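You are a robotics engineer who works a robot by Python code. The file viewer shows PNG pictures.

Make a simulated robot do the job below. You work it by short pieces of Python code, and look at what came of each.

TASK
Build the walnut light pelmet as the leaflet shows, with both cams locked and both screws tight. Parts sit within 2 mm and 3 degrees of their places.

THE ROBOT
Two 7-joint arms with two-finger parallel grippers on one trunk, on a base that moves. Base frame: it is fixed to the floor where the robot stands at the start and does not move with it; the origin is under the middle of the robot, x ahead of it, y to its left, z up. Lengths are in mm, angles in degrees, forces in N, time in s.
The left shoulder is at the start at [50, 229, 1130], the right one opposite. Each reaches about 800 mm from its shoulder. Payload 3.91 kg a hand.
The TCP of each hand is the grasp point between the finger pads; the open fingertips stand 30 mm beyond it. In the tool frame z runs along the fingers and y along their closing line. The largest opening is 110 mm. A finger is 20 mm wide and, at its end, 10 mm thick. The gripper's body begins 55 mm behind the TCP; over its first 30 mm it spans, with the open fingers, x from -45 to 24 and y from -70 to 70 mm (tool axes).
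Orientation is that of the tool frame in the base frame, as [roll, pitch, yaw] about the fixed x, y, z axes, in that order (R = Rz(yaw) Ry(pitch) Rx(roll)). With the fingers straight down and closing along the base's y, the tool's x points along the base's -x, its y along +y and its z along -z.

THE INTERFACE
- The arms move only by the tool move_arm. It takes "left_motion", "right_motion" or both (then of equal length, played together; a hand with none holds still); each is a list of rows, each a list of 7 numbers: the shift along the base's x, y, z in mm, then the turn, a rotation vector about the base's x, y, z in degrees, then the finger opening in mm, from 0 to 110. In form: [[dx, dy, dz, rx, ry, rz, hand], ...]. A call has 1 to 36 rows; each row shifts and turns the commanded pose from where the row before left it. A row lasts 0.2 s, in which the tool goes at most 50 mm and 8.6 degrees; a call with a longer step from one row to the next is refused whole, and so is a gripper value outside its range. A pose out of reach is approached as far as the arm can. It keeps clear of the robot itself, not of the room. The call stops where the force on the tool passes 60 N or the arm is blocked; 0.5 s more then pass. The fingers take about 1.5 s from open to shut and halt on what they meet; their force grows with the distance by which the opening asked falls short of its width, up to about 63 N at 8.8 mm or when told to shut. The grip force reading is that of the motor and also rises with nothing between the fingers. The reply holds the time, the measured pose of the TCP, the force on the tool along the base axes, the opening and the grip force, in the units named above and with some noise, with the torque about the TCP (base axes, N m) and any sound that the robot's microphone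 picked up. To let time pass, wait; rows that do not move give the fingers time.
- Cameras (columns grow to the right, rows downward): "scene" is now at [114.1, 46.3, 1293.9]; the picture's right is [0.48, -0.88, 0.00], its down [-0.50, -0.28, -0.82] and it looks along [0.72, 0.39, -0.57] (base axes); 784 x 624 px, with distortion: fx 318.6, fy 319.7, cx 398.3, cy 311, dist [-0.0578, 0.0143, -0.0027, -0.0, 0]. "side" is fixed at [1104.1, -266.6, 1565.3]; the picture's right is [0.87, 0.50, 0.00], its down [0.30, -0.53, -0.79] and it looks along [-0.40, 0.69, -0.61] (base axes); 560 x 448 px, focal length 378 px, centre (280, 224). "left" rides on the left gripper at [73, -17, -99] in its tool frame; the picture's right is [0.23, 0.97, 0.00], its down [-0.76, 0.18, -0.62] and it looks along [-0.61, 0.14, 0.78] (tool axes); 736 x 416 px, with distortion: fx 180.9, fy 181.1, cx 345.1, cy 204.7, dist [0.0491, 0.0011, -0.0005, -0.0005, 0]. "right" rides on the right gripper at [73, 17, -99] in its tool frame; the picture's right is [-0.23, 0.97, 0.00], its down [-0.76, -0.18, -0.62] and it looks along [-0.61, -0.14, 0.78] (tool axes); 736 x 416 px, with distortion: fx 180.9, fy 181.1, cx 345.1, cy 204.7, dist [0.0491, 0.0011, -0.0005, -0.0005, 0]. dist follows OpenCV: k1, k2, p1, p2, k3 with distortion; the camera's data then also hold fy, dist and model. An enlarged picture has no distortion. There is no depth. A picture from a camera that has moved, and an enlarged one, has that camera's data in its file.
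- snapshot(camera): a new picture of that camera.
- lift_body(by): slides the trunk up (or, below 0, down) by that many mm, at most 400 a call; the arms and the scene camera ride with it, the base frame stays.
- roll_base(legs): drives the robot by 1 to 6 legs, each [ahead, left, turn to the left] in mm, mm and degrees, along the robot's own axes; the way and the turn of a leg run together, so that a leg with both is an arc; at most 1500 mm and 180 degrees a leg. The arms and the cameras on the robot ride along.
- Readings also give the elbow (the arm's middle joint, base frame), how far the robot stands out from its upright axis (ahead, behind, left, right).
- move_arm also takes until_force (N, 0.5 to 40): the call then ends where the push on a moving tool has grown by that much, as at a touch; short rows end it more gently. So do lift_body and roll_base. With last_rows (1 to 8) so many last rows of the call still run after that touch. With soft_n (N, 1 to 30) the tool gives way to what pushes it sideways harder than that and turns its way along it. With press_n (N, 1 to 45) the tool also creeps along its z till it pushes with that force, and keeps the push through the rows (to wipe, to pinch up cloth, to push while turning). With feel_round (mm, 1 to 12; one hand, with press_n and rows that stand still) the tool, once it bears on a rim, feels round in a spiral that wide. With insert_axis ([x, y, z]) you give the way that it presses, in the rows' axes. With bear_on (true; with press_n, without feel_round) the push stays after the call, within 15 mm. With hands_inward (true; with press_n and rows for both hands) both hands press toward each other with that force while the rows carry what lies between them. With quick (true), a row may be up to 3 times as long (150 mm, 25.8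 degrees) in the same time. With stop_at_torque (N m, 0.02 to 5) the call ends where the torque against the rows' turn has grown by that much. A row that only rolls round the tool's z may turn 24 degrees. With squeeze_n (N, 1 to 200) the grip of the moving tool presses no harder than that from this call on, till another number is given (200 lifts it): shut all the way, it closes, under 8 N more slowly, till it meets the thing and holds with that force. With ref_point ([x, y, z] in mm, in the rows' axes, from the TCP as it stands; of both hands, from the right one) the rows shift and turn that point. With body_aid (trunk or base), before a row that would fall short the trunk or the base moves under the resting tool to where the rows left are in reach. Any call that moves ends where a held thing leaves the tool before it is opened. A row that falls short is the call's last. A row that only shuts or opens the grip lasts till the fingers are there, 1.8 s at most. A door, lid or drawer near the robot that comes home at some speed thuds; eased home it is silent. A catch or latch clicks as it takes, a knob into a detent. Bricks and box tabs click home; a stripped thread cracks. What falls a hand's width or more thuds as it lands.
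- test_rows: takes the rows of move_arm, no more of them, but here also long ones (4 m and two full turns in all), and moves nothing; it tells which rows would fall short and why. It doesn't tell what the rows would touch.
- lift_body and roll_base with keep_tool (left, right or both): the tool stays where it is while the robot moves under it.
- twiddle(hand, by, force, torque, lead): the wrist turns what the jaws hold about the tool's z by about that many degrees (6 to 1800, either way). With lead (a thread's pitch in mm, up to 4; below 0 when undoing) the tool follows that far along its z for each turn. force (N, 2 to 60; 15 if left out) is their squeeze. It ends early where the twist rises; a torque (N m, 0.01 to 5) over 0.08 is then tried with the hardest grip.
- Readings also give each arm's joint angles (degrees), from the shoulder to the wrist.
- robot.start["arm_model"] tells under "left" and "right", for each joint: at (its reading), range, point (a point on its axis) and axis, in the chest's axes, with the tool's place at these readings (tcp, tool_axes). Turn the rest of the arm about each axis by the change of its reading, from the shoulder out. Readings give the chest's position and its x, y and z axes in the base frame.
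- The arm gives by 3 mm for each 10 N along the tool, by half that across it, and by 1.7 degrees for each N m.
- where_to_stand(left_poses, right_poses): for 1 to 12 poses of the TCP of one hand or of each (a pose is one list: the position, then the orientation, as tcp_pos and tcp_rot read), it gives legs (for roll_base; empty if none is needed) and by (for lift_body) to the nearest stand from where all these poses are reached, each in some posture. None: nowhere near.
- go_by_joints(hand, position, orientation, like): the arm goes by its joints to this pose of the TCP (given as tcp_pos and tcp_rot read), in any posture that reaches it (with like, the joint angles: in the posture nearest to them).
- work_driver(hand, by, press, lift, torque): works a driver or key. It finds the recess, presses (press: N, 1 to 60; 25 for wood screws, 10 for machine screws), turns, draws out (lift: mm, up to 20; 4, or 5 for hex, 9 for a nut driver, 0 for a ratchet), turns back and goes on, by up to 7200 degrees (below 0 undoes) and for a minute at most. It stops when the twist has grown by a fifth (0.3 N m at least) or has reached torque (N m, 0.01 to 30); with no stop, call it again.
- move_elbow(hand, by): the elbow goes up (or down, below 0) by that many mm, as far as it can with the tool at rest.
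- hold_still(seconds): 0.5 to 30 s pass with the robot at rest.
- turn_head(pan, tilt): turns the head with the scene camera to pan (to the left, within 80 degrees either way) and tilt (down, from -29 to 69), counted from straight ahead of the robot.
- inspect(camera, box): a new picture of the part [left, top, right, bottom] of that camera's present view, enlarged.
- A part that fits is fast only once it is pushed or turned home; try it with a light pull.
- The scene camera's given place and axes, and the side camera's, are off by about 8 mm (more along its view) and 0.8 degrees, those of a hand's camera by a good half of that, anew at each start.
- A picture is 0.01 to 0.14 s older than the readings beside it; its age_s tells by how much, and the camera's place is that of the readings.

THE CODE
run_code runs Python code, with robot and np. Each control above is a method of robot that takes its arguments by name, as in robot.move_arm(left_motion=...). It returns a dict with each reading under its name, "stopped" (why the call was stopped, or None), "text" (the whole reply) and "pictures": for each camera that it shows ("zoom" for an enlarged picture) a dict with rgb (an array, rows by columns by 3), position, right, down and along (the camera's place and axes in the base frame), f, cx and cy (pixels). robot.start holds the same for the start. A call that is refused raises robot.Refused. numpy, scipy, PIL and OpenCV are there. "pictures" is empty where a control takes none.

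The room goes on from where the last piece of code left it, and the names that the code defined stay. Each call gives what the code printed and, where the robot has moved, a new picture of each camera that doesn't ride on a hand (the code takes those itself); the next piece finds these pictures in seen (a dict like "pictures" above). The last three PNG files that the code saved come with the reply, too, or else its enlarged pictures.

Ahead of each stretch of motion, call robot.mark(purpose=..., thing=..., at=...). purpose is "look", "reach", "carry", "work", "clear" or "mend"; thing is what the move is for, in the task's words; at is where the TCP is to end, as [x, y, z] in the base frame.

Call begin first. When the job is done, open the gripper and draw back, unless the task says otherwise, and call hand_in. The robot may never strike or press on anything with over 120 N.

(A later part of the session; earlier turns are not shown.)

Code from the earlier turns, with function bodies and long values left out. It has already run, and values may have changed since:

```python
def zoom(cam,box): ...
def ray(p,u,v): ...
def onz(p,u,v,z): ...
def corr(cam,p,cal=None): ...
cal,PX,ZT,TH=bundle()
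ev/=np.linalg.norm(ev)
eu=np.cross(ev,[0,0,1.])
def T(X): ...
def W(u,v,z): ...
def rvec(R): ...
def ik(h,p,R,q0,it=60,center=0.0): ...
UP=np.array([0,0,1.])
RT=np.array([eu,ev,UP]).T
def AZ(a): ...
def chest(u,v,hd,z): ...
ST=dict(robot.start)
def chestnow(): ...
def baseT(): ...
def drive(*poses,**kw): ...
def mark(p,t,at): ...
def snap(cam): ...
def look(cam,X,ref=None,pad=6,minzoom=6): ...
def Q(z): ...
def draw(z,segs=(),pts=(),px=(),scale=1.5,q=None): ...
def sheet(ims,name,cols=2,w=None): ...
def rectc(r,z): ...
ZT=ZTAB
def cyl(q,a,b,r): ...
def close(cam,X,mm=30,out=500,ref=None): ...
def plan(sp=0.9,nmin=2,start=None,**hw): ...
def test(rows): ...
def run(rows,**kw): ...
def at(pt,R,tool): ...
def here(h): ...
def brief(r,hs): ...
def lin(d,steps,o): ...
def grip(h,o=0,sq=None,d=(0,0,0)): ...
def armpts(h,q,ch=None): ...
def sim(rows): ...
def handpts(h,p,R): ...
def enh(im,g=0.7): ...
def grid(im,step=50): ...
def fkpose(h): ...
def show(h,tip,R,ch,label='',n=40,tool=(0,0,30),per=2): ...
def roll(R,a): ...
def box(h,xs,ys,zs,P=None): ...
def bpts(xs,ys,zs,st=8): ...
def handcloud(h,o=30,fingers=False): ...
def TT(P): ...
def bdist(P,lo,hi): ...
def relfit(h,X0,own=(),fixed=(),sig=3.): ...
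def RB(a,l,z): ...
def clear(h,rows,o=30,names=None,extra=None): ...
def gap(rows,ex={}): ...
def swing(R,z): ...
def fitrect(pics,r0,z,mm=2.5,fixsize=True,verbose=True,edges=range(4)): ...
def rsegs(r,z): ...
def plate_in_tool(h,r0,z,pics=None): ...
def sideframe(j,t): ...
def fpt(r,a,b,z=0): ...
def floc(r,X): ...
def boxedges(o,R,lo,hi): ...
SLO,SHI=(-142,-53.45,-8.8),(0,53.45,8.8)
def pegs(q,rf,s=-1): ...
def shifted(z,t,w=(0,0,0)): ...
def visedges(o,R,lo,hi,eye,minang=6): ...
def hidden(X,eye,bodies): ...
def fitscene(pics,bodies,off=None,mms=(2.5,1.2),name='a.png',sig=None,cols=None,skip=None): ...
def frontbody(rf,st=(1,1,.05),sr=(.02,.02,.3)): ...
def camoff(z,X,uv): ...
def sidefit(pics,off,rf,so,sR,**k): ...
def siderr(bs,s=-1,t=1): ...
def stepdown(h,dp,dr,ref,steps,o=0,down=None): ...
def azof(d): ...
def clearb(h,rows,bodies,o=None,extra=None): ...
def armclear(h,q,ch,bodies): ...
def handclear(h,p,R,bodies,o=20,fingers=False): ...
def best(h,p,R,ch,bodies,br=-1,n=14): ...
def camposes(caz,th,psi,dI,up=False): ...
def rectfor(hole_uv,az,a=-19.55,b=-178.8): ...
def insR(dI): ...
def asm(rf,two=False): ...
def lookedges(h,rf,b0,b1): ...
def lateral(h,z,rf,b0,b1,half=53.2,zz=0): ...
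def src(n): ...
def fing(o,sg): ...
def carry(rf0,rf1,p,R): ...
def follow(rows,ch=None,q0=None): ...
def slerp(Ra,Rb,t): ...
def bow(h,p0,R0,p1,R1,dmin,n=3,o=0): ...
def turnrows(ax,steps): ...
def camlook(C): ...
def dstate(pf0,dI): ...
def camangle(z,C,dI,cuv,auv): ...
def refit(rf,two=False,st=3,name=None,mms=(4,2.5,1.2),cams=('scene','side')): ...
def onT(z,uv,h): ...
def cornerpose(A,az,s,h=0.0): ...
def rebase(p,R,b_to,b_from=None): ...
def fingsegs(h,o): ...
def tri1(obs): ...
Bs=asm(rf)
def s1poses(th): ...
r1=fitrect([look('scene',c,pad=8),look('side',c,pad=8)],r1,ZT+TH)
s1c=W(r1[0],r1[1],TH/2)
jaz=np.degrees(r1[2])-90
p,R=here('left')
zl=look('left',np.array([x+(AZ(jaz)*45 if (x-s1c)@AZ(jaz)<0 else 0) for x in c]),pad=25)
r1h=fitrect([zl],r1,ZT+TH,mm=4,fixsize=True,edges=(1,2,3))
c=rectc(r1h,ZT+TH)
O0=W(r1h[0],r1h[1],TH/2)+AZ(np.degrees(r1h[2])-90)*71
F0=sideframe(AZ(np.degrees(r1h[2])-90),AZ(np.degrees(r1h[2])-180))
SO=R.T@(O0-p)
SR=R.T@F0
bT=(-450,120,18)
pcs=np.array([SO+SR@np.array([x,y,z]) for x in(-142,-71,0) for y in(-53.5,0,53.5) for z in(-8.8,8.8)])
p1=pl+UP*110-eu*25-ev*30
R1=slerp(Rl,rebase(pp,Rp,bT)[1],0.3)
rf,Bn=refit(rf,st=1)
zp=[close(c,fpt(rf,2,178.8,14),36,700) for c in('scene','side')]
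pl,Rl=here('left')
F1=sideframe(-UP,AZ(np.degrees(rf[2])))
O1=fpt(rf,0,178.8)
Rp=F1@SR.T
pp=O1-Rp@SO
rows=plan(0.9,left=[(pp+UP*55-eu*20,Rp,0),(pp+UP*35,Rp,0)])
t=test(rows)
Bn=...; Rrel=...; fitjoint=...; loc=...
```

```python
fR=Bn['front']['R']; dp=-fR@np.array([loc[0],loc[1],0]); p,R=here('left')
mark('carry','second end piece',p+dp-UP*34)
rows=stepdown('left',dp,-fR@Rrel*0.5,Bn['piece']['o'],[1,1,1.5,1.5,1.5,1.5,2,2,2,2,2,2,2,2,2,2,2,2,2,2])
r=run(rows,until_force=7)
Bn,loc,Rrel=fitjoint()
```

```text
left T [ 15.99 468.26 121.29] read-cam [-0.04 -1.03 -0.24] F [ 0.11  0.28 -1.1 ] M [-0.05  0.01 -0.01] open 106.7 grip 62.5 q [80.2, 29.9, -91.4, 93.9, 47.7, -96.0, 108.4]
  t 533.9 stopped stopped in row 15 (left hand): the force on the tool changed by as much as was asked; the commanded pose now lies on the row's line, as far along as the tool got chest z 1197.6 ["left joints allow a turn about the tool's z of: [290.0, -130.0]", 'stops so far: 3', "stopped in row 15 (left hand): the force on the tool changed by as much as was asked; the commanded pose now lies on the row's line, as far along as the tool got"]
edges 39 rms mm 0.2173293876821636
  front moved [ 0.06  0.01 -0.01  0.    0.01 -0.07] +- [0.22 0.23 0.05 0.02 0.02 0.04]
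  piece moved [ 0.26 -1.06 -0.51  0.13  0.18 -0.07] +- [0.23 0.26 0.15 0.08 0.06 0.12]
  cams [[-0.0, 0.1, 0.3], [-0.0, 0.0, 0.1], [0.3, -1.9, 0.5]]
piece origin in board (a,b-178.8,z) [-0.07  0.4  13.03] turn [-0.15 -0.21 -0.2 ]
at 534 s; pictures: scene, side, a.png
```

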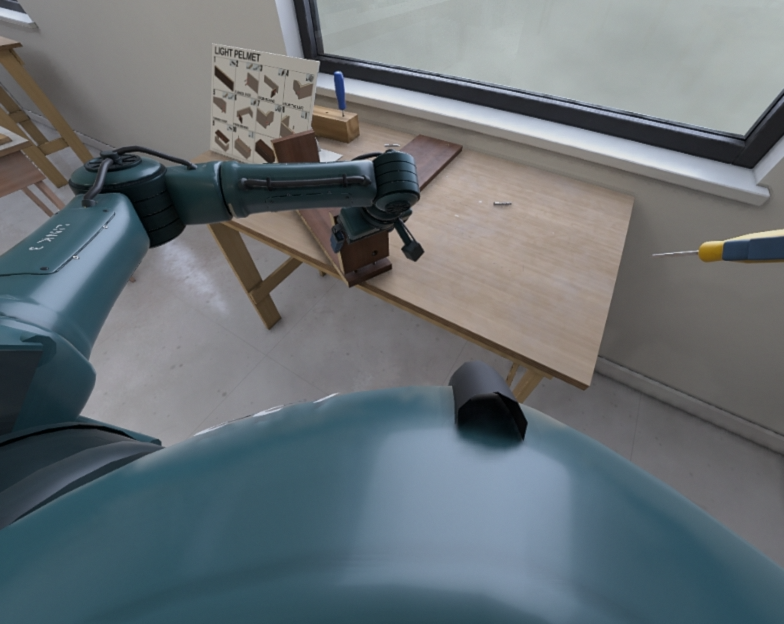

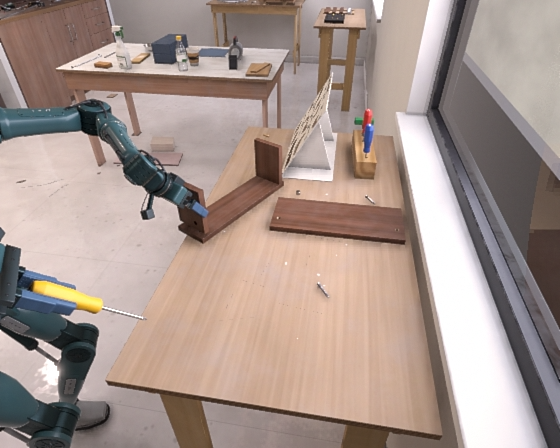

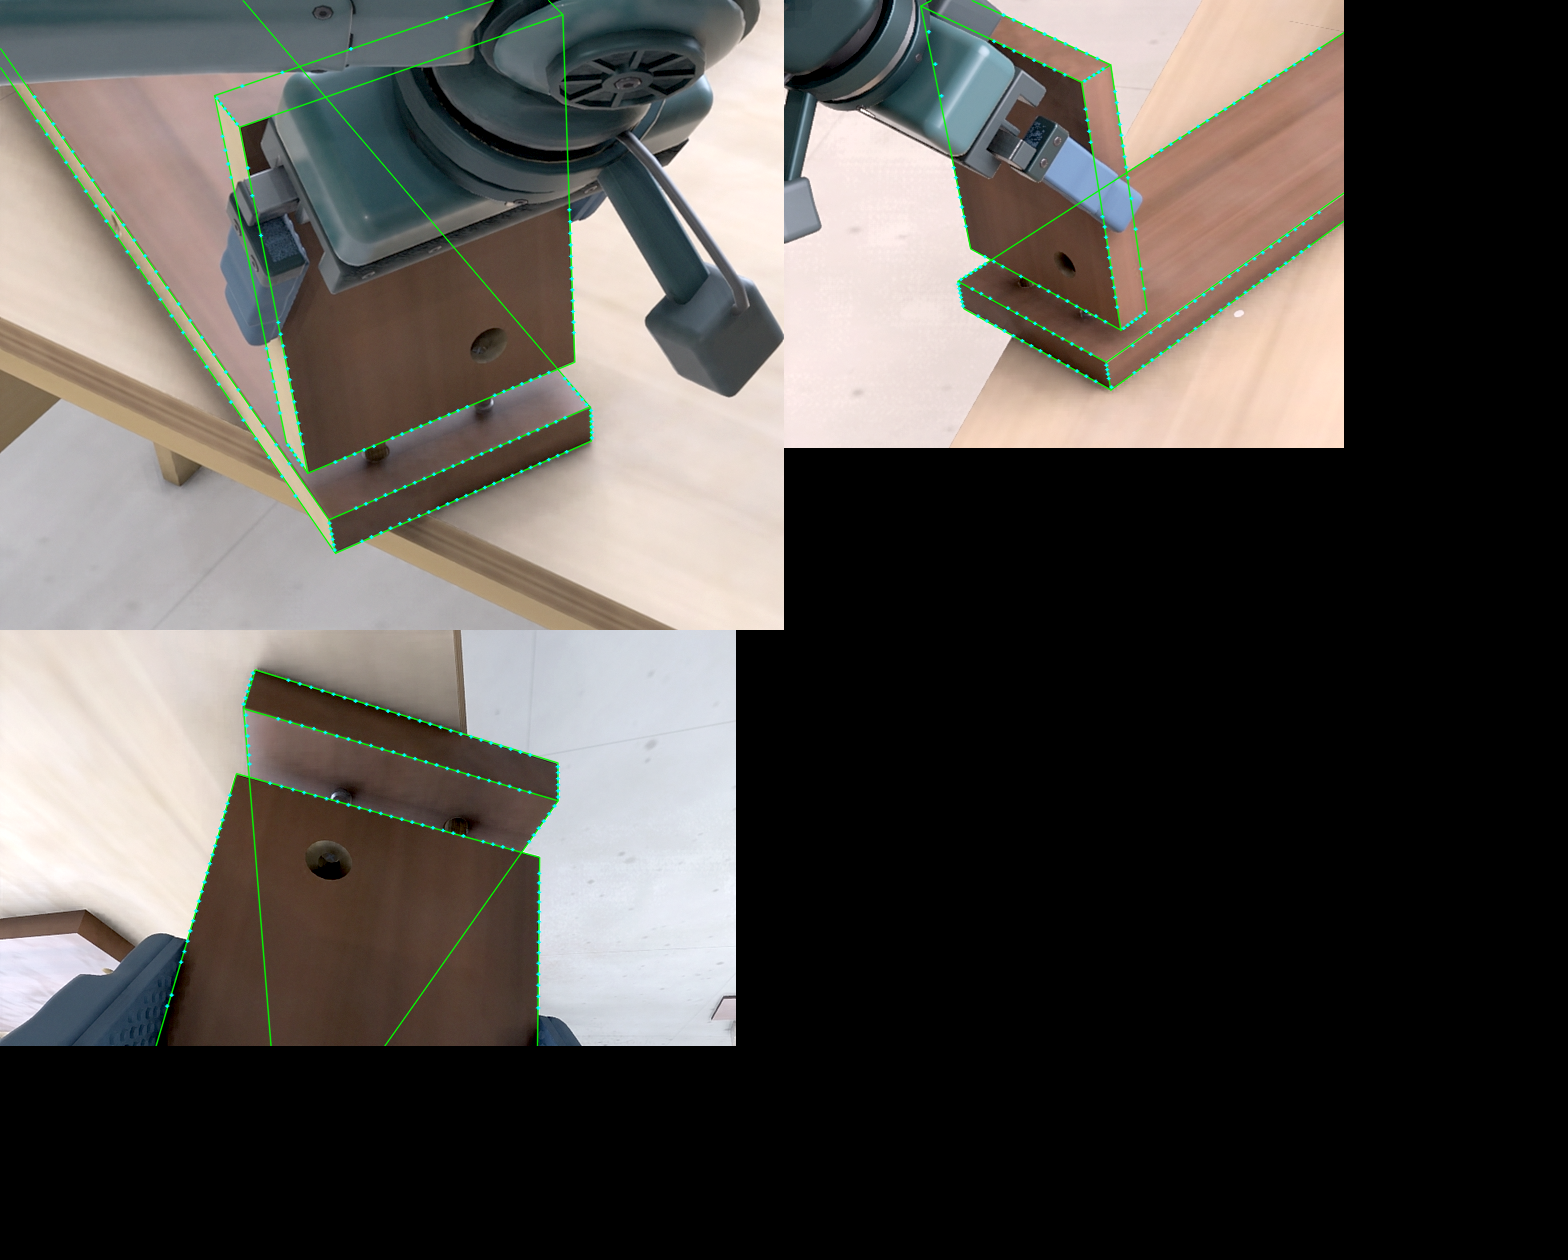

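```python
mark('work','second end piece',here('left')[0]-UP*13)
r=run({'left':lin(-UP,[2]*8+[1.5]*10,0)},until_force=26)
Bn,loc,Rrel=fitjoint(None)
r=run({'left':np.zeros((9,7))},press_n=42,insert_axis=[0,0,-1])
Bn,loc,Rrel=fitjoint()
```

```text
left T [ 16.13 468.3  112.29] read-cam [-0.87 -1.45  1.66] F [-1.29 -1.11  2.  ] M [ 0.01 -0.22  0.01] open 106.7 grip 62.4 q [79.0, 29.5, -91.4, 93.2, 46.1, -95.7, 108.6]
  t 537.3 stopped stopped in row 14 (left hand): the force on the tool changed by as much as was asked; the commanded pose now lies on the row's line, as far along as the tool got chest z 1197.5 ["left joints allow a turn about the tool's z of: [290.0, -130.0]", 'stops so far: 3', "stopped in row 14 (left hand): the force on the tool changed by as much as was asked; the commanded pose now lies on the row's line, as far along as the tool got"]
edges 40 rms mm 0.3465733195184645
  front moved [ 0.35  0.06 -0.01  0.01  0.    0.02] +- [0.26 0.24 0.05 0.02 0.02 0.03]
  piece moved [ 0.23 -1.86  0.4  -0.54  0.56  0.03] +- [0.27 0.27 0.15 0.08 0.07 0.12]
  cams [[-0.1, 0.4, -0.2], [-0.1, -0.0, 0.1], [0.8, -1.9, 1.4]]
piece origin in board (a,b-178.8,z) [-0.02  0.29  5.12] turn [ 0.03 -0.22 -0.13]
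  left T [ 17.09 467.07 107.73] read-cam [-2.17 -0.83  0.33] F [-3.98  0.79 40.2 ] M [ 0.62  0.25 -0.12] open 106.7 grip 63.2 q [77.8, 28.9, -91.6, 92.5, 44.0, -95.5, 108.9]
  t 539.2 stopped None chest z 1196.6 ['left_mean force: [-2.28, 0.95, 28.65]', 'right_mean force: [-0.03, 0.18, -0.78]', "left joints allow a turn about the tool's z of: [300.0, -130.0]", 'stops so far: 3']
edges 37 rms mm 0.2363425270892856
  front moved [ 0.45 -0.09 -0.    0.01  0.    0.03] +- [0.28 0.24 0.05 0.02 0.02 0.04]
  piece moved [-1.58 -2.73 -0.04 -1.46  1.22  0.11] +- [0.29 0.27 0.16 0.08 0.07 0.12]
  cams [[0.1, 0.2, -0.1], [-0.2, 0.1, 0.0], [-0.2, -1.5, 0.8]]
piece origin in board (a,b-178.8,z) [-0.2   0.41  0.52] turn [-0.14 -0.26 -0.  ]
at 539 s; pictures: scene, side, a.png
```

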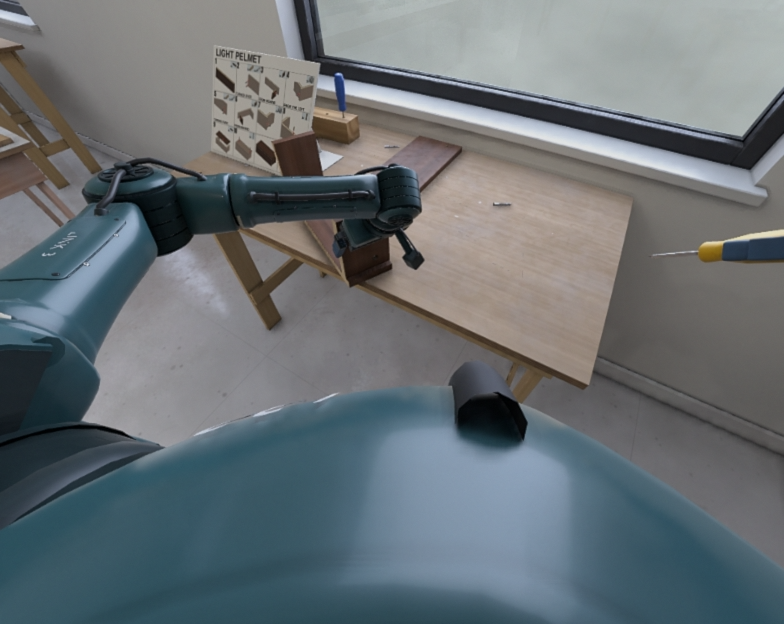

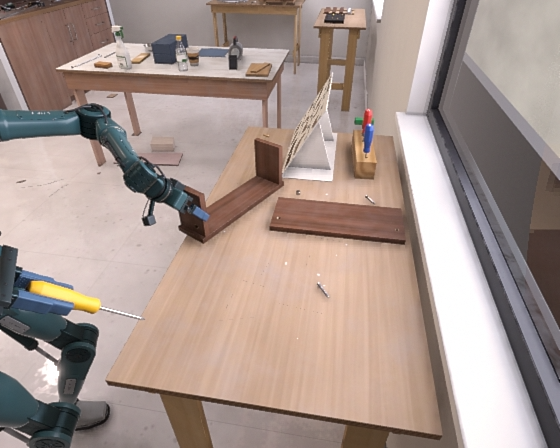

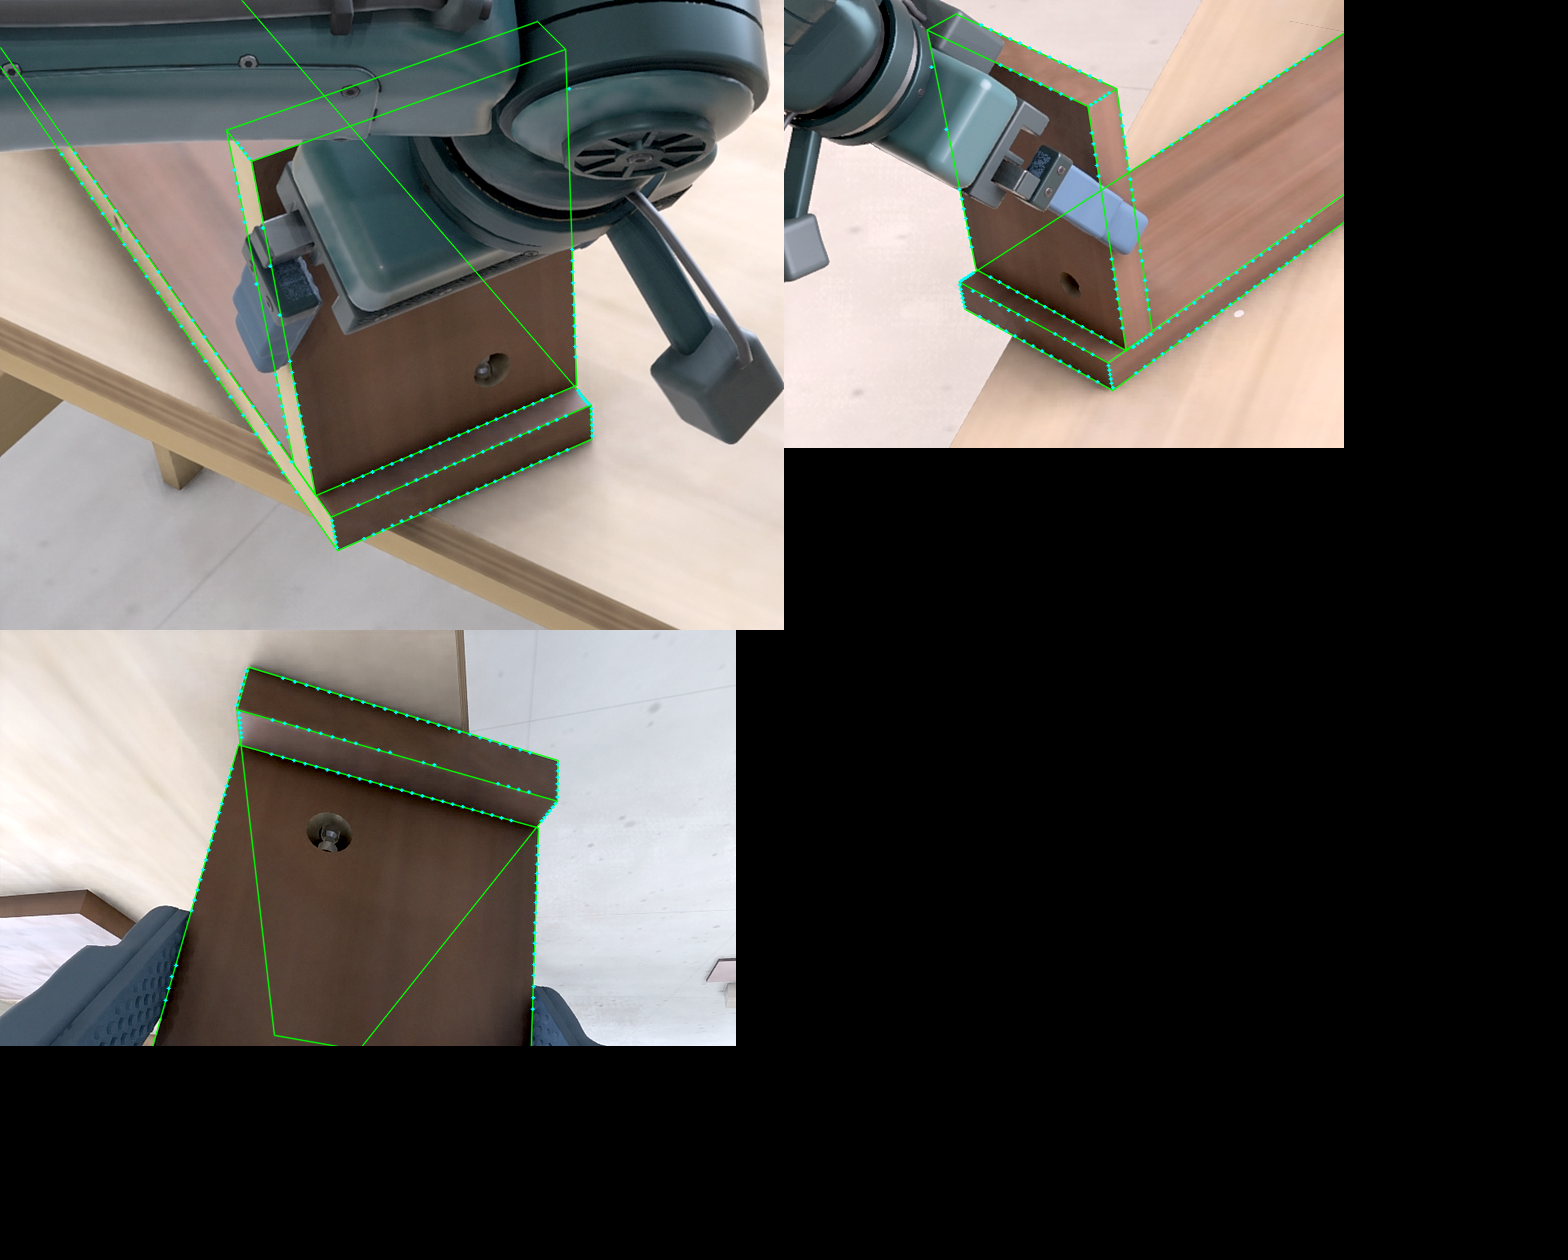

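```python
zs=[close('scene',fpt(rf,53,183,0),16,500),close('left',fpt(rf,53,187,0),16,500),close('left',fpt(rf,-53,187,0),16,500),close('side',fpt(rf,-53,180,0),16,500),close('scene',W(303,743,8),16,500),close('side',W(303,743,8),16,500)]
sheet([grid(enh(z['rgb'])) for z in zs],'a.png',3)
```

```text
at 539 s; pictures: a.png
```

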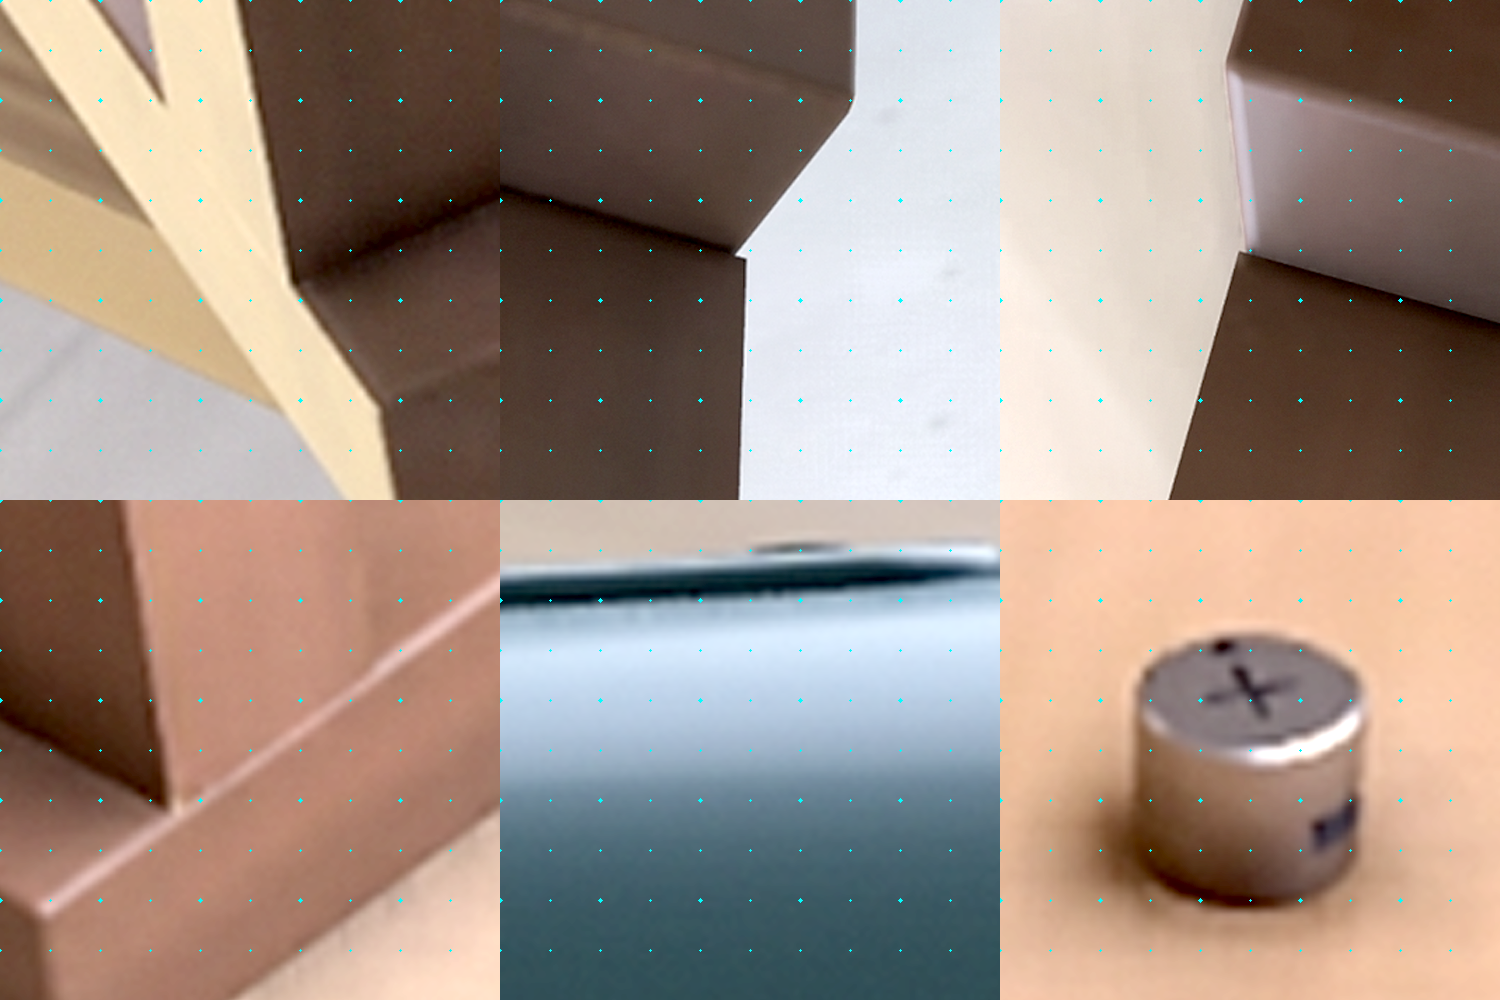

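```python
zc=zs[5]; cc=onT(zc,(251,191),12); ca=onT(zc,(223,146),12); caz=azof(ca-cc); print(T(cc),caz,np.linalg.norm(ca-cc))
mark('clear','second end piece',here('left')[0]-here('left')[1][:,2]*50)
r=run({'left':lin(UP,[4,5,4,2.5,0],0)})
rf=rf.copy(); f=Bn['front']; rf[:2]=T(f['o'])[:2]; rf[2]=np.radians(azof(f['R'][:,0]))
dI=AZ(np.degrees(rf[2])-90); CH=fpt(rf,-19.6,187.6,24.1); B2=asm(rf,True); B2['top']=Bs['top']
def campick(cc,caz,th,psi):
    Rc0,Rc1=camposes(caz,th,psi,dI); pc0=at(cc-UP*6-AZ(caz+psi)*4,Rc0,(10,0,30)); cl=Rc0.T@(cc-pc0)
    return pc0,Rc0,at(CH-dI*6,Rc1,cl),Rc1,cl
for th,psi in((20,20),(20,0),(30,30),(15,45)):
    pc0,Rc0,pc1,Rc1,cl=campick(cc,caz,th,psi); print(th,psi,'hand',handclear('left',pc0,Rc0,B2,28),handclear('left',pc1,Rc1,B2,14),'ins az',azof(Rc1[:,2]))
    for b in[(-220,400,10),(-220,450,10),(-225,380,15),(-215,500,5)]: print('   pick',b,best('left',pc0,Rc0,chest(*b,1197),B2,-1,14))
    for b in[(-450,120,18),(-430,200,15)]: print('   ins',b,best('left',pc1,Rc1,chest(*b,1197),B2,-1,14))
```

```text
[302.86 743.73  12.  ] 115.66550724646856 5.540388798584388
  left T [ 16.23 467.82 107.16] read-cam [-1.39 -1.24  1.  ] F [ 1.15  2.13 10.5 ] M [ 0.69 -0.31 -0.02] open 106.7 grip 62.8 q [77.9, 29.3, -91.4, 93.3, 44.0, -95.8, 109.1]
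  t 540.3 stopped None chest z 1197.8 ["left joints allow a turn about the tool's z of: [300.0, -130.0]", 'stops so far: 3']
20 20 hand 47.79800482883371 24.868946899928652 ins az 55.32192945019846
   pick (-220, 400, 10) m6 arm32 [60, 10, -40, 42, 26, -109, 141] el[53, 721, 217]
   pick (-220, 450, 10) m14 arm33 [71, 13, -78, 44, 63, -101, 156] el[69, 782, 262]
   pick (-225, 380, 15) m11 arm67 [70, -8, 11, 14, -30, -95, 126] el[60, 651, 270]
   pick (-215, 500, 5) m2 arm57 [87, 16, -117, 56, 100, -86, 169] el[110, 827, 334]
   ins (-450, 120, 18) m27 arm92 [22, 5, -42, 87, -52, -83, -82] el[-356, 405, 73]
   ins (-430, 200, 15) m19 arm92 [21, 3, -51, 90, -54, -96, -78] el[-322, 464, 71]
20 0 hand 41.00574478046207 24.083919976631137 ins az 62.41789915092568
   pick (-220, 400, 10) m6 arm42 [52, -17, 24, 53, -50, -101, 94] el[46, 597, 185]
   pick (-220, 450, 10) m7 arm23 [60, 12, -56, 54, 37, -107, 135] el[49, 780, 215]
   pick (-225, 380, 15) m20 arm52 [72, 10, -76, 38, 55, -95, 128] el[39, 724, 264]
   pick (-215, 500, 5) m12 arm21 [68, 20, -77, 64, 60, -103, 152] el[83, 845, 249]
   ins (-450, 120, 18) m10 arm84 [44, 14, -73, 82, -22, -104, -81] el[-284, 476, 142]
   ins (-430, 200, 15) m15 arm84 [17, -7, -40, 84, -65, -93, -102] el[-327, 410, 69]
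30 30 hand 44.5909976465638 41.020721856487086 ins az 46.31578539893966
   pick (-220, 400, 10) None
   pick (-220, 450, 10) None
   pick (-225, 380, 15) None
   pick (-215, 500, 5) m3 arm52 [61, -18, 30, 32, -55, -111, 137] el[90, 671, 227]
   ins (-450, 120, 18) m32 arm123 [23, 13, -44, 96, -36, -82, -75] el[-365, 447, 81]
   ins (-430, 200, 15) m16 arm123 [7, -6, -33, 99, -58, -77, -85] el[-376, 405, 54]
15 45 hand 44.168667875797325 9.823089988563126 ins az 51.68931602931662
   pick (-220, 400, 10) m8 arm52 [61, -14, 41, 41, -52, -103, 136] el[70, 619, 225]
   pick (-220, 450, 10) m5 arm40 [58, -18, 31, 45, -44, -107, 141] el[61, 647, 211]
   pick (-225, 380, 15) None
   pick (-215, 500, 5) m2 arm51 [85, 22, -109, 58, 100, -84, -169] el[99, 854, 323]
   ins (-450, 120, 18) m31 arm80 [21, 8, -46, 86, -58, -79, -51] el[-366, 419, 73]
   ins (-430, 200, 15) m16 arm80 [27, 9, -64, 88, -51, -99, -44] el[-306, 504, 85]
at 540 s; pictures: scene, side
```

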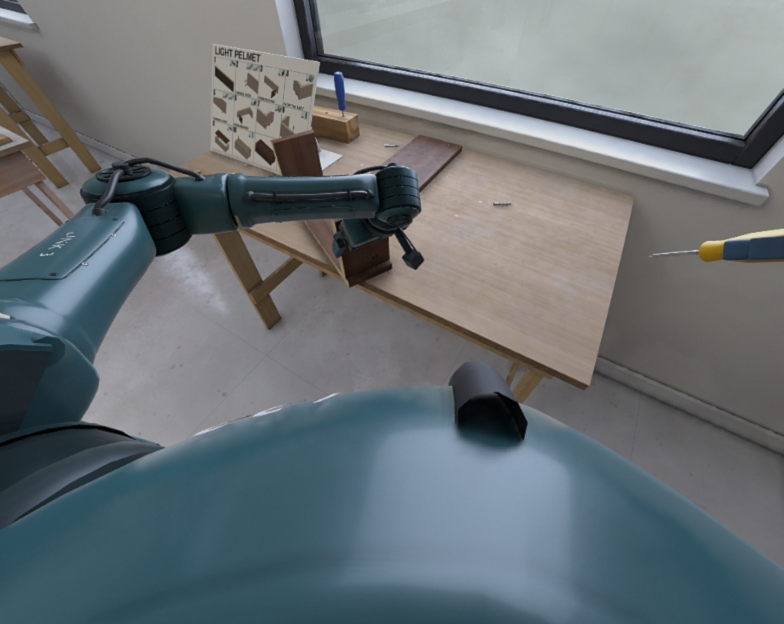

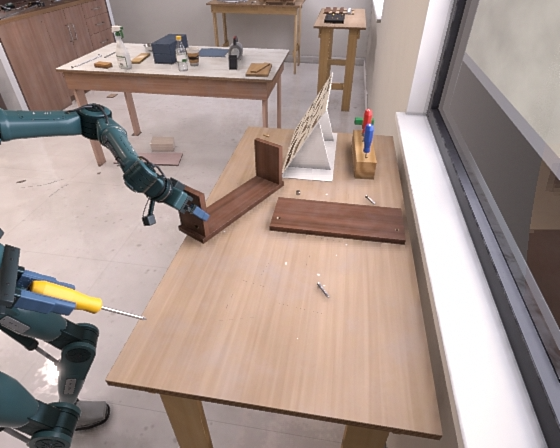

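```python
r=run({'left':np.array([[0,0,2,0,0,0,0],[0,0,2.0,0,0,0,0],[0,0,0,0,0,0,110]],float)})
pl,Rl=here('left')
pc0,Rc0,pc1,Rc1,cl=campick(cc,caz,18,10); print(handclear('left',pc0,Rc0,B2,28),handclear('left',pc1,Rc1,B2,14),azof(Rc1[:,2]))
for b in[(-225,400,15),(-220,420,10),(-215,400,5),(-230,440,15),(-215,360,10),(-215,450,0)]:
    ch=chest(*b,1197); ph0,Rh0=rebase(pc0+UP*170,Rc0,b)
    rows=plan(0.9,left=[(pl-Rl[:,2]*45,Rl,110),(pl-Rl[:,2]*45+UP*70,Rl,60),(ph0,Rh0,28)])
    q=np.array(ST['left_joint angles']); c,Rc=chestnow()
    for p,R in sim(rows)['left']: q,e=ik('left',Rc.T@(p-c),Rc.T@R,q)
    for t in np.linspace(170,0,10): q,e=ik('left',ch[1].T@(pc0+UP*t-ch[0]),ch[1].T@Rc0,q)
    print(b,np.round(T(ph0)),np.round(q),round(e,1),'arm',round(armclear('left',q,ch,B2)),np.round(armpts('left',q,ch)['elbow']))
```

```text
left T [ 14.94 467.54 104.97] read-cam [ 0.43 -0.94  0.18] F [0.67 0.06 0.2 ] M [-0.02 -0.02  0.01] open 109.9 grip 0.1 q [77.6, 29.5, -90.9, 93.0, 45.3, -95.4, 108.5]
  t 541.3 stopped None chest z 1197.7 ["left joints allow a turn about the tool's z of: [290.0, -130.0]", 'stops so far: 3']
40.48628087481631 21.67897510973679 59.18859694169772
(-225, 400, 15) [ 60. 492. 208.] [ 72.   8. -76.  35.  58. -95. 137.] 0.0 arm 47 [ 45. 732. 267.]
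(-220, 420, 10) [ 24. 514. 208.] [ 72.  19. -80.  51.  65. -97. 147.] 0.0 arm 36 [ 57. 784. 266.]
(-215, 400, 5) [-21. 573. 208.] [ 71.  31. -82.  61.  68. -97. 151.] 0.0 arm 35 [ 63. 799. 270.]
(-230, 440, 15) [ 67. 452. 208.] [ 72.   3. -76.  33.  58. -96. 140.] 0.0 arm 44 [ 47. 747. 267.]
(-215, 360, 10) [ 11. 573. 208.] [ 70.  24. -76.  50.  61. -97. 140.] 0.0 arm 42 [ 47. 749. 262.]
(-215, 450, 0) [-47. 561. 208.] [ 72.  36. -85.  70.  72. -96. 161.] 0.0 arm 33 [ 86. 844. 277.]
at 541 s; pictures: scene, side
```

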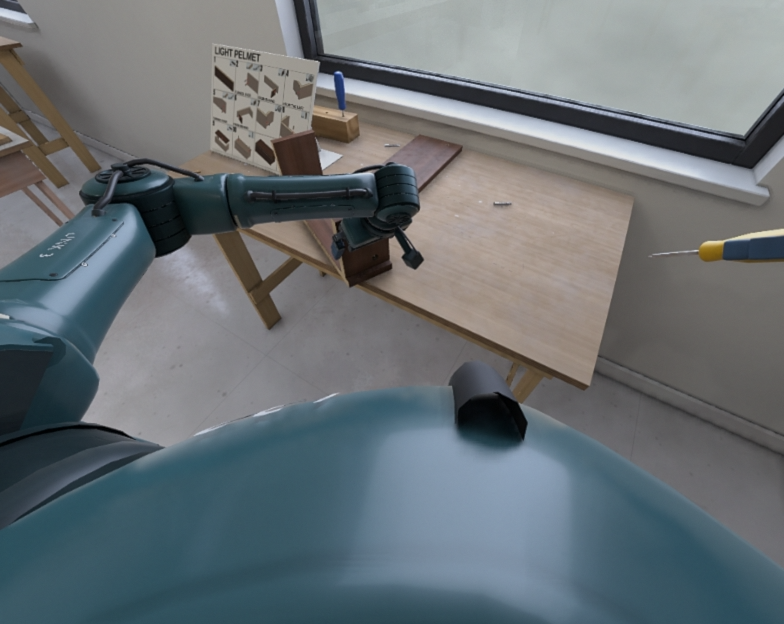

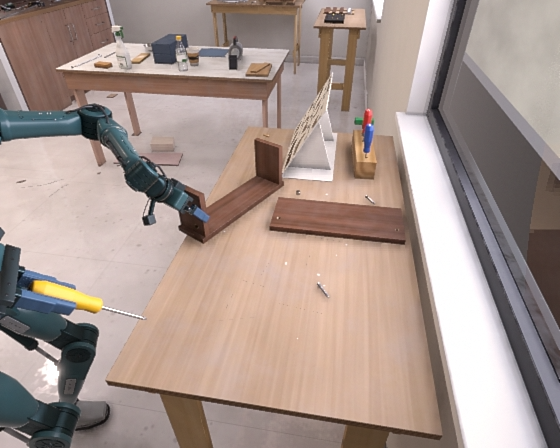

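```python
sp=snap('side'); qs_=corr('side',sp)
for b,pts in(((-274,716),[(166,85),(160,110),(135,150),(132,180),(190,225)]),((-285.7,410.7),[(112,125),(105,150),(105,225),(160,280)])):
    for px in pts:
        o,d=ray(qs_,*px); o_=T(o); d_=RT.T@d; X=o_+d_*(b[1]-o_[1])/d_[1]; print(b,px,'ahead',round(X[0]-b[0]),'z',round(X[2]))
print(T(qs_['position']))
```

```text
(-274, 716) (166, 85) ahead 177 z 362
(-274, 716) (160, 110) ahead 143 z 284
(-274, 716) (135, 150) ahead 24 z 139
(-274, 716) (132, 180) ahead -18 z 18
(-274, 716) (190, 225) ahead 171 z -163
(-285.7, 410.7) (112, 125) ahead 184 z 366
(-285.7, 410.7) (105, 150) ahead 146 z 299
(-285.7, 410.7) (105, 225) ahead 73 z 59
(-285.7, 410.7) (160, 280) ahead 196 z -145
[ 412.59 -350.21  719.95]
at 541 s; pictures: none, as the robot has not moved
```

```python
bC=(-222,380,12)
ph0,Rh0=rebase(pc0+UP*165,Rc0,bC)
rows=plan(0.85,left=[(pl-Rl[:,2]*50,Rl,110),(pl-Rl[:,2]*55+UP*62,slerp(Rl,Rh0,.25),70),(ph0,Rh0,28)])
follow(rows); clearb('left',rows,B2); t=test(rows)
```

```text
left [ 78.  30. -91.  94.  46. -96. 109.] 0.0 el [-257.  569.  299.]
   left [  83.   27.  -84.   95.   54. -109.  116.] 0.0 el [-242.  559.  326.]
   left [  84.   25.  -78.   85.   60. -115.  126.] 0.0 el [-234.  551.  333.]
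   left [  84.   24.  -76.   71.   62. -115.  133.] 0.0 el [-231.  546.  333.]
   left [  85.   21.  -73.   56.   64. -114.  139.] 0.0 el [-223.  537.  336.]
   left [  85.   20.  -72.   52.   64. -114.  140.] 0.0 el [-221.  533.  337.]
s0 s0 s8 s7 s19 s22 s20 s19 s16 s14 s13 s13 s18 s24 s26
test(15 rows): every row is in reach
at 541 s; pictures: scene, side
```

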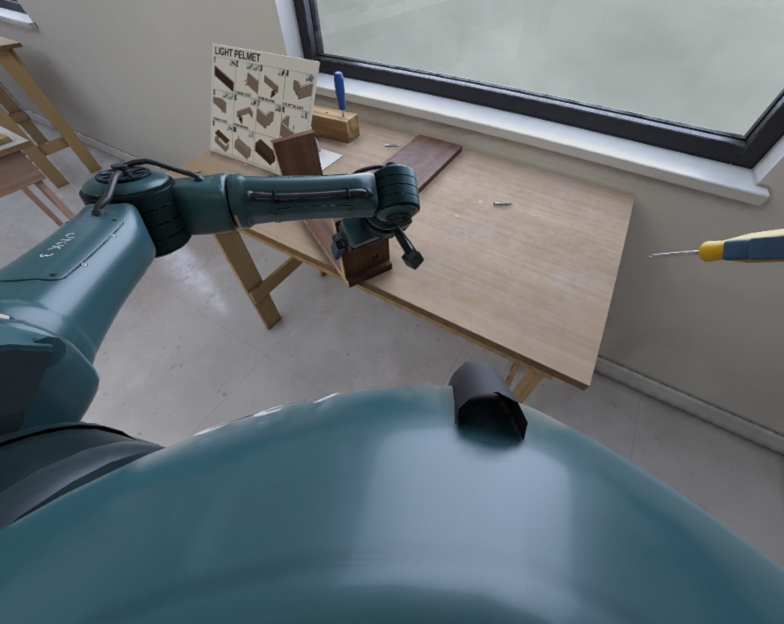

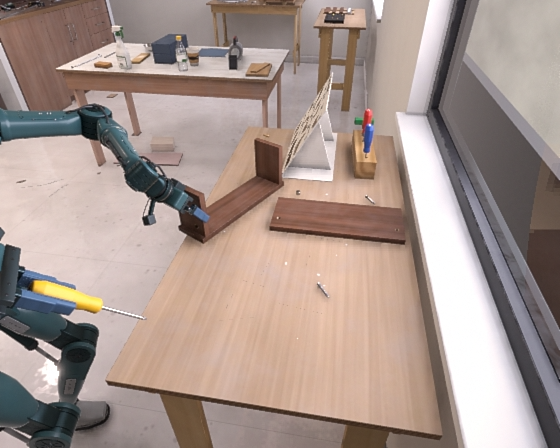

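```python
rows=plan(0.85,left=[(pl-Rl[:,2]*55,Rl,110),(pl-Rl[:,2]*58+UP*66,slerp(Rl,Rh0,.25),80),(ph0,Rh0,28)])
clearb('left',rows,B2); print(rows['left'][:,6].round())
mark('reach','second cam',pc0)
r=run(rows)
if not r['stopped']: r=drive(bC); brief(r,['left','right'])
print('arm',armclear('left',ST['left_joint angles'],chestnow(),B2))
zs=[close('left',cc,22,500),close('scene',cc,16,500),close('side',cc,16,500)]
sheet([grid(enh(z['rgb'])) for z in zs],'a.png',3)
```

```text
s0 s0 s11 s11 s24 s27 s25 s23 s20 s17 s15 s14 s18 s24 s26
[110. 110. 105.  94.  83.  75.  69.  63.  56.  50.  44.  37.  32.  29.  28.]
  left T [ 34.34 537.38 204.49] read-cam [ 0.52 -0.8  -0.84] F [-2.9  -1.13  0.8 ] M [-0.22  0.15  0.44] open 105.7 grip 61.5 q [94.6, 21.2, -94.0, 51.5, 84.5, -105.6, 143.2]
  t 544.6 stopped None chest z 1197.3 ["left joints allow a turn about the tool's z of: [310.0, -30.0]", 'stops so far: 3']
drive [[288. 189.  -6.]] -> [-416.03  164.16   17.23] stopped in leg 1: the held thing left the tool; the commanded pose is now the measured one
  left T [ 79.25 569.72 205.63] read-cam [-2.53  0.19 -0.27] F [ 0.72 -0.07  0.2 ] M [ 0.02 -0.02 -0.02] open 28.0 grip 0.1 q [94.6, 21.7, -93.8, 52.5, 84.0, -105.0, 143.1]
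  right T [ 55.79  -2.6  301.92] read-cam [ 0.59 -0.39  0.33] F [-0.75  0.29 -1.1 ] M [ 0.03 -0.01 -0.01] open 26.8 grip 62.9 q [77.0, 90.7, -57.6, 137.5, -100.8, 65.2, 36.2]
  t 546.8 stopped stopped in leg 1: the held thing left the tool; the commanded pose is now the measured one chest z 1197.1 ['heard: thud, thud, thud, thud', 'stops so far: 3', 'stopped in leg 1: the held thing left the tool; the commanded pose is now the measured one']
arm 174.65976017736492
code39:2: RuntimeWarning: invalid value encountered in divide
  x=im.astype(float); lo,hi=np.percentile(x,0.5),np.percentile(x,99.5); return (255*np.clip((x-lo)/(hi-lo),0,1)**g).astype(np.uint8)
code39:2: RuntimeWarning: invalid value encountered in cast
  x=im.astype(float); lo,hi=np.percentile(x,0.5),np.percentile(x,99.5); return (255*np.clip((x-lo)/(hi-lo),0,1)**g).astype(np.uint8)
at 547 s; pictures: scene, side, a.png
```

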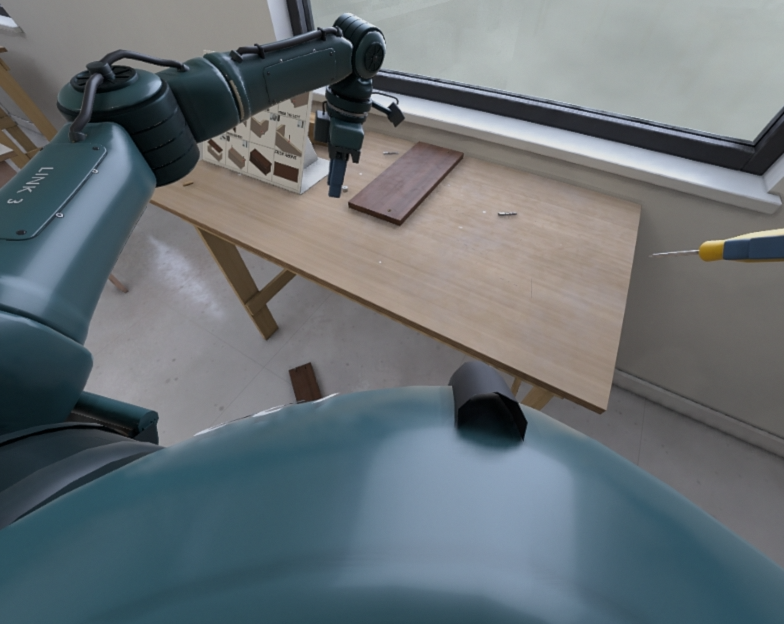

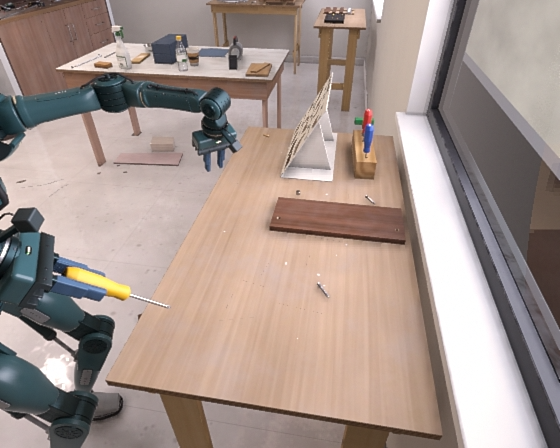

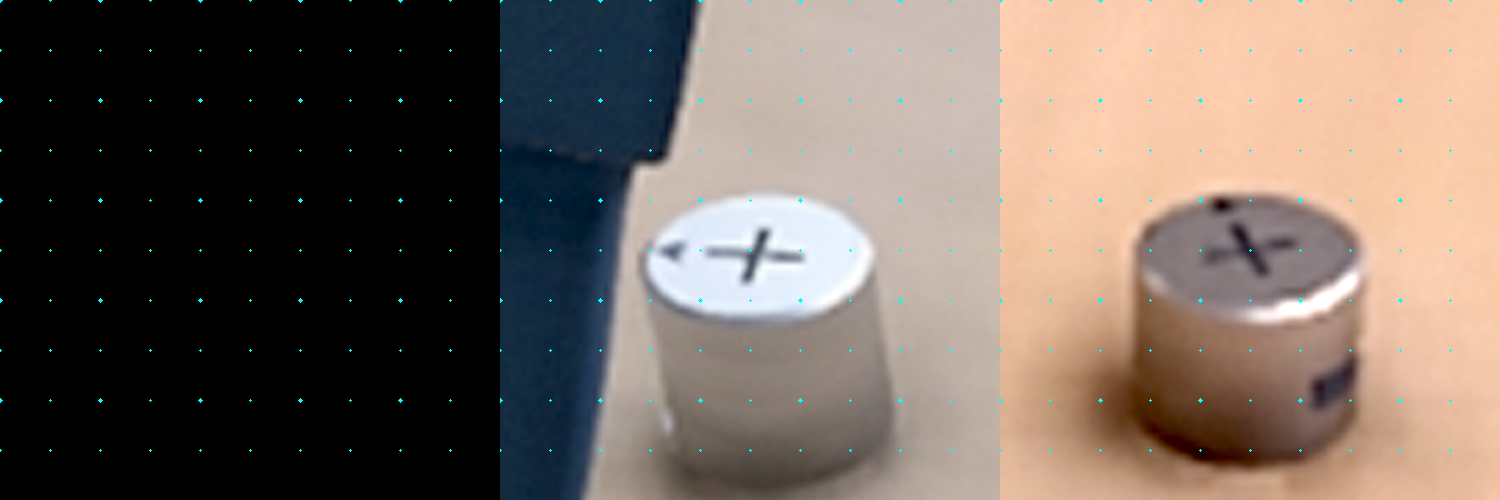

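```python
ps={c:snap(c) for c in ('scene','side','left','right')}
z1=zoom('scene',[230,320,400,440])
sheet([enh(z1['rgb']),ps['left']['rgb'],ps['right']['rgb'],ps['side']['rgb']],'a.png',2)
print(baseT(), ST['trunk travel left (down, up)'], ST['stands out'])
print(robot.start['text'][:3000])
```

```text
[-416.03  164.16   17.23] [-417.0, 86.0] [672.0, 295.0, 387.0, 602.0]
t: 0.0
left_tcp_pos: [397.7, 409.8, 1095.2]
left_tcp_rot: [179.9, 0.0, -179.8]
left_ft_force: [-0.2, 0.8, -0.3]
left_wrist_torque: [0.01, 0.0, 0.03]
left_opening: 110.0
left_finger_force: 0.1
left_joint angles: [-17.2, 117.4, 25.9, 100.3, 116.8, -91.4, 20.9]
left_elbow: [111.9, 502.2, 1268.5]
right_tcp_pos: [450.4, 6.6, 1107.5]
right_tcp_rot: [-180.0, 0.0, -180.0]
right_ft_force: [-0.1, 0.2, 0.6]
right_wrist_torque: [-0.03, 0.01, -0.01]
right_opening: 110.2
right_finger_force: 0.0
right_joint angles: [103.8, 9.7, -77.4, 79.9, -78.7, 106.8, -106.7]
right_elbow: [348.5, -261.7, 1206.7]
trunk travel left (down, up): [-350.0, 153.0]
robot x, y, heading: [1.2, 0.9, 0.1]
stands out: [495.0, 295.0, 570.0, 326.0]
chest position: [-0.9, -0.0, 1130.2]
chest axes: [[1.0, 0.0, 0.0], [0.0, 1.0, 0.0], [0.0, 0.0, 1.0]]
head pan, tilt: [28.6, 35.1]
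at 547 s; pictures: a.png
```

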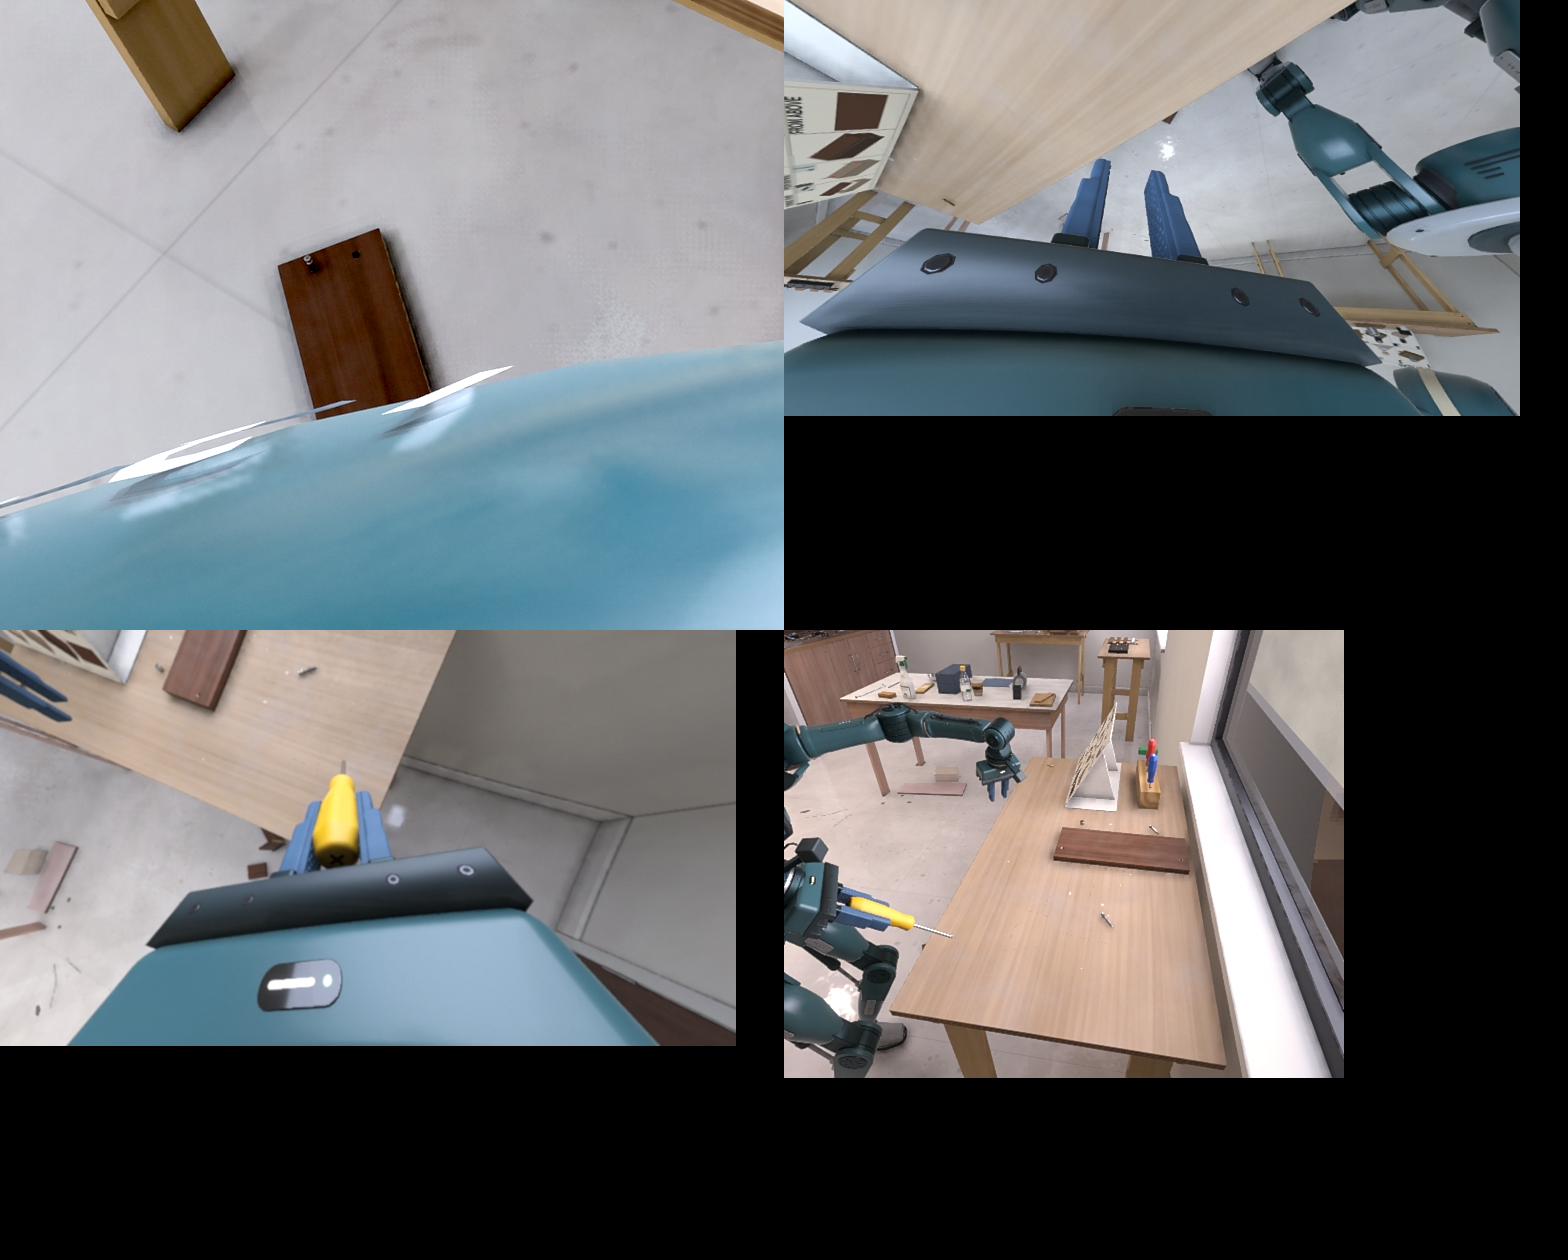

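```python
za=zoom('right',[215,185,335,255]); zb_=zoom('left',[330,85,452,155]); zc_=zoom('scene',[270,345,340,410]); zd_=zoom('right',[60,170,330,325])
sheet([enh(z['rgb']) for z in(za,zb_,zc_,zd_)],'a.png',2)
for cam,px in(('right',(257,240)),('scene',(300,366)),('scene',(310,398)),('left',(385,118))):
    q=corr(cam,ps[cam]); print(cam,px,T(onz(q,*px,17)))
```

```text
right (257, 240) [-411.08  725.01 -823.55]
scene (300, 366) [  43.21  959.9  -823.55]
scene (310, 398) [ -56.42  818.8  -823.55]
left (385, 118) [-455.69  747.81 -823.55]
at 547 s; pictures: a.png
```

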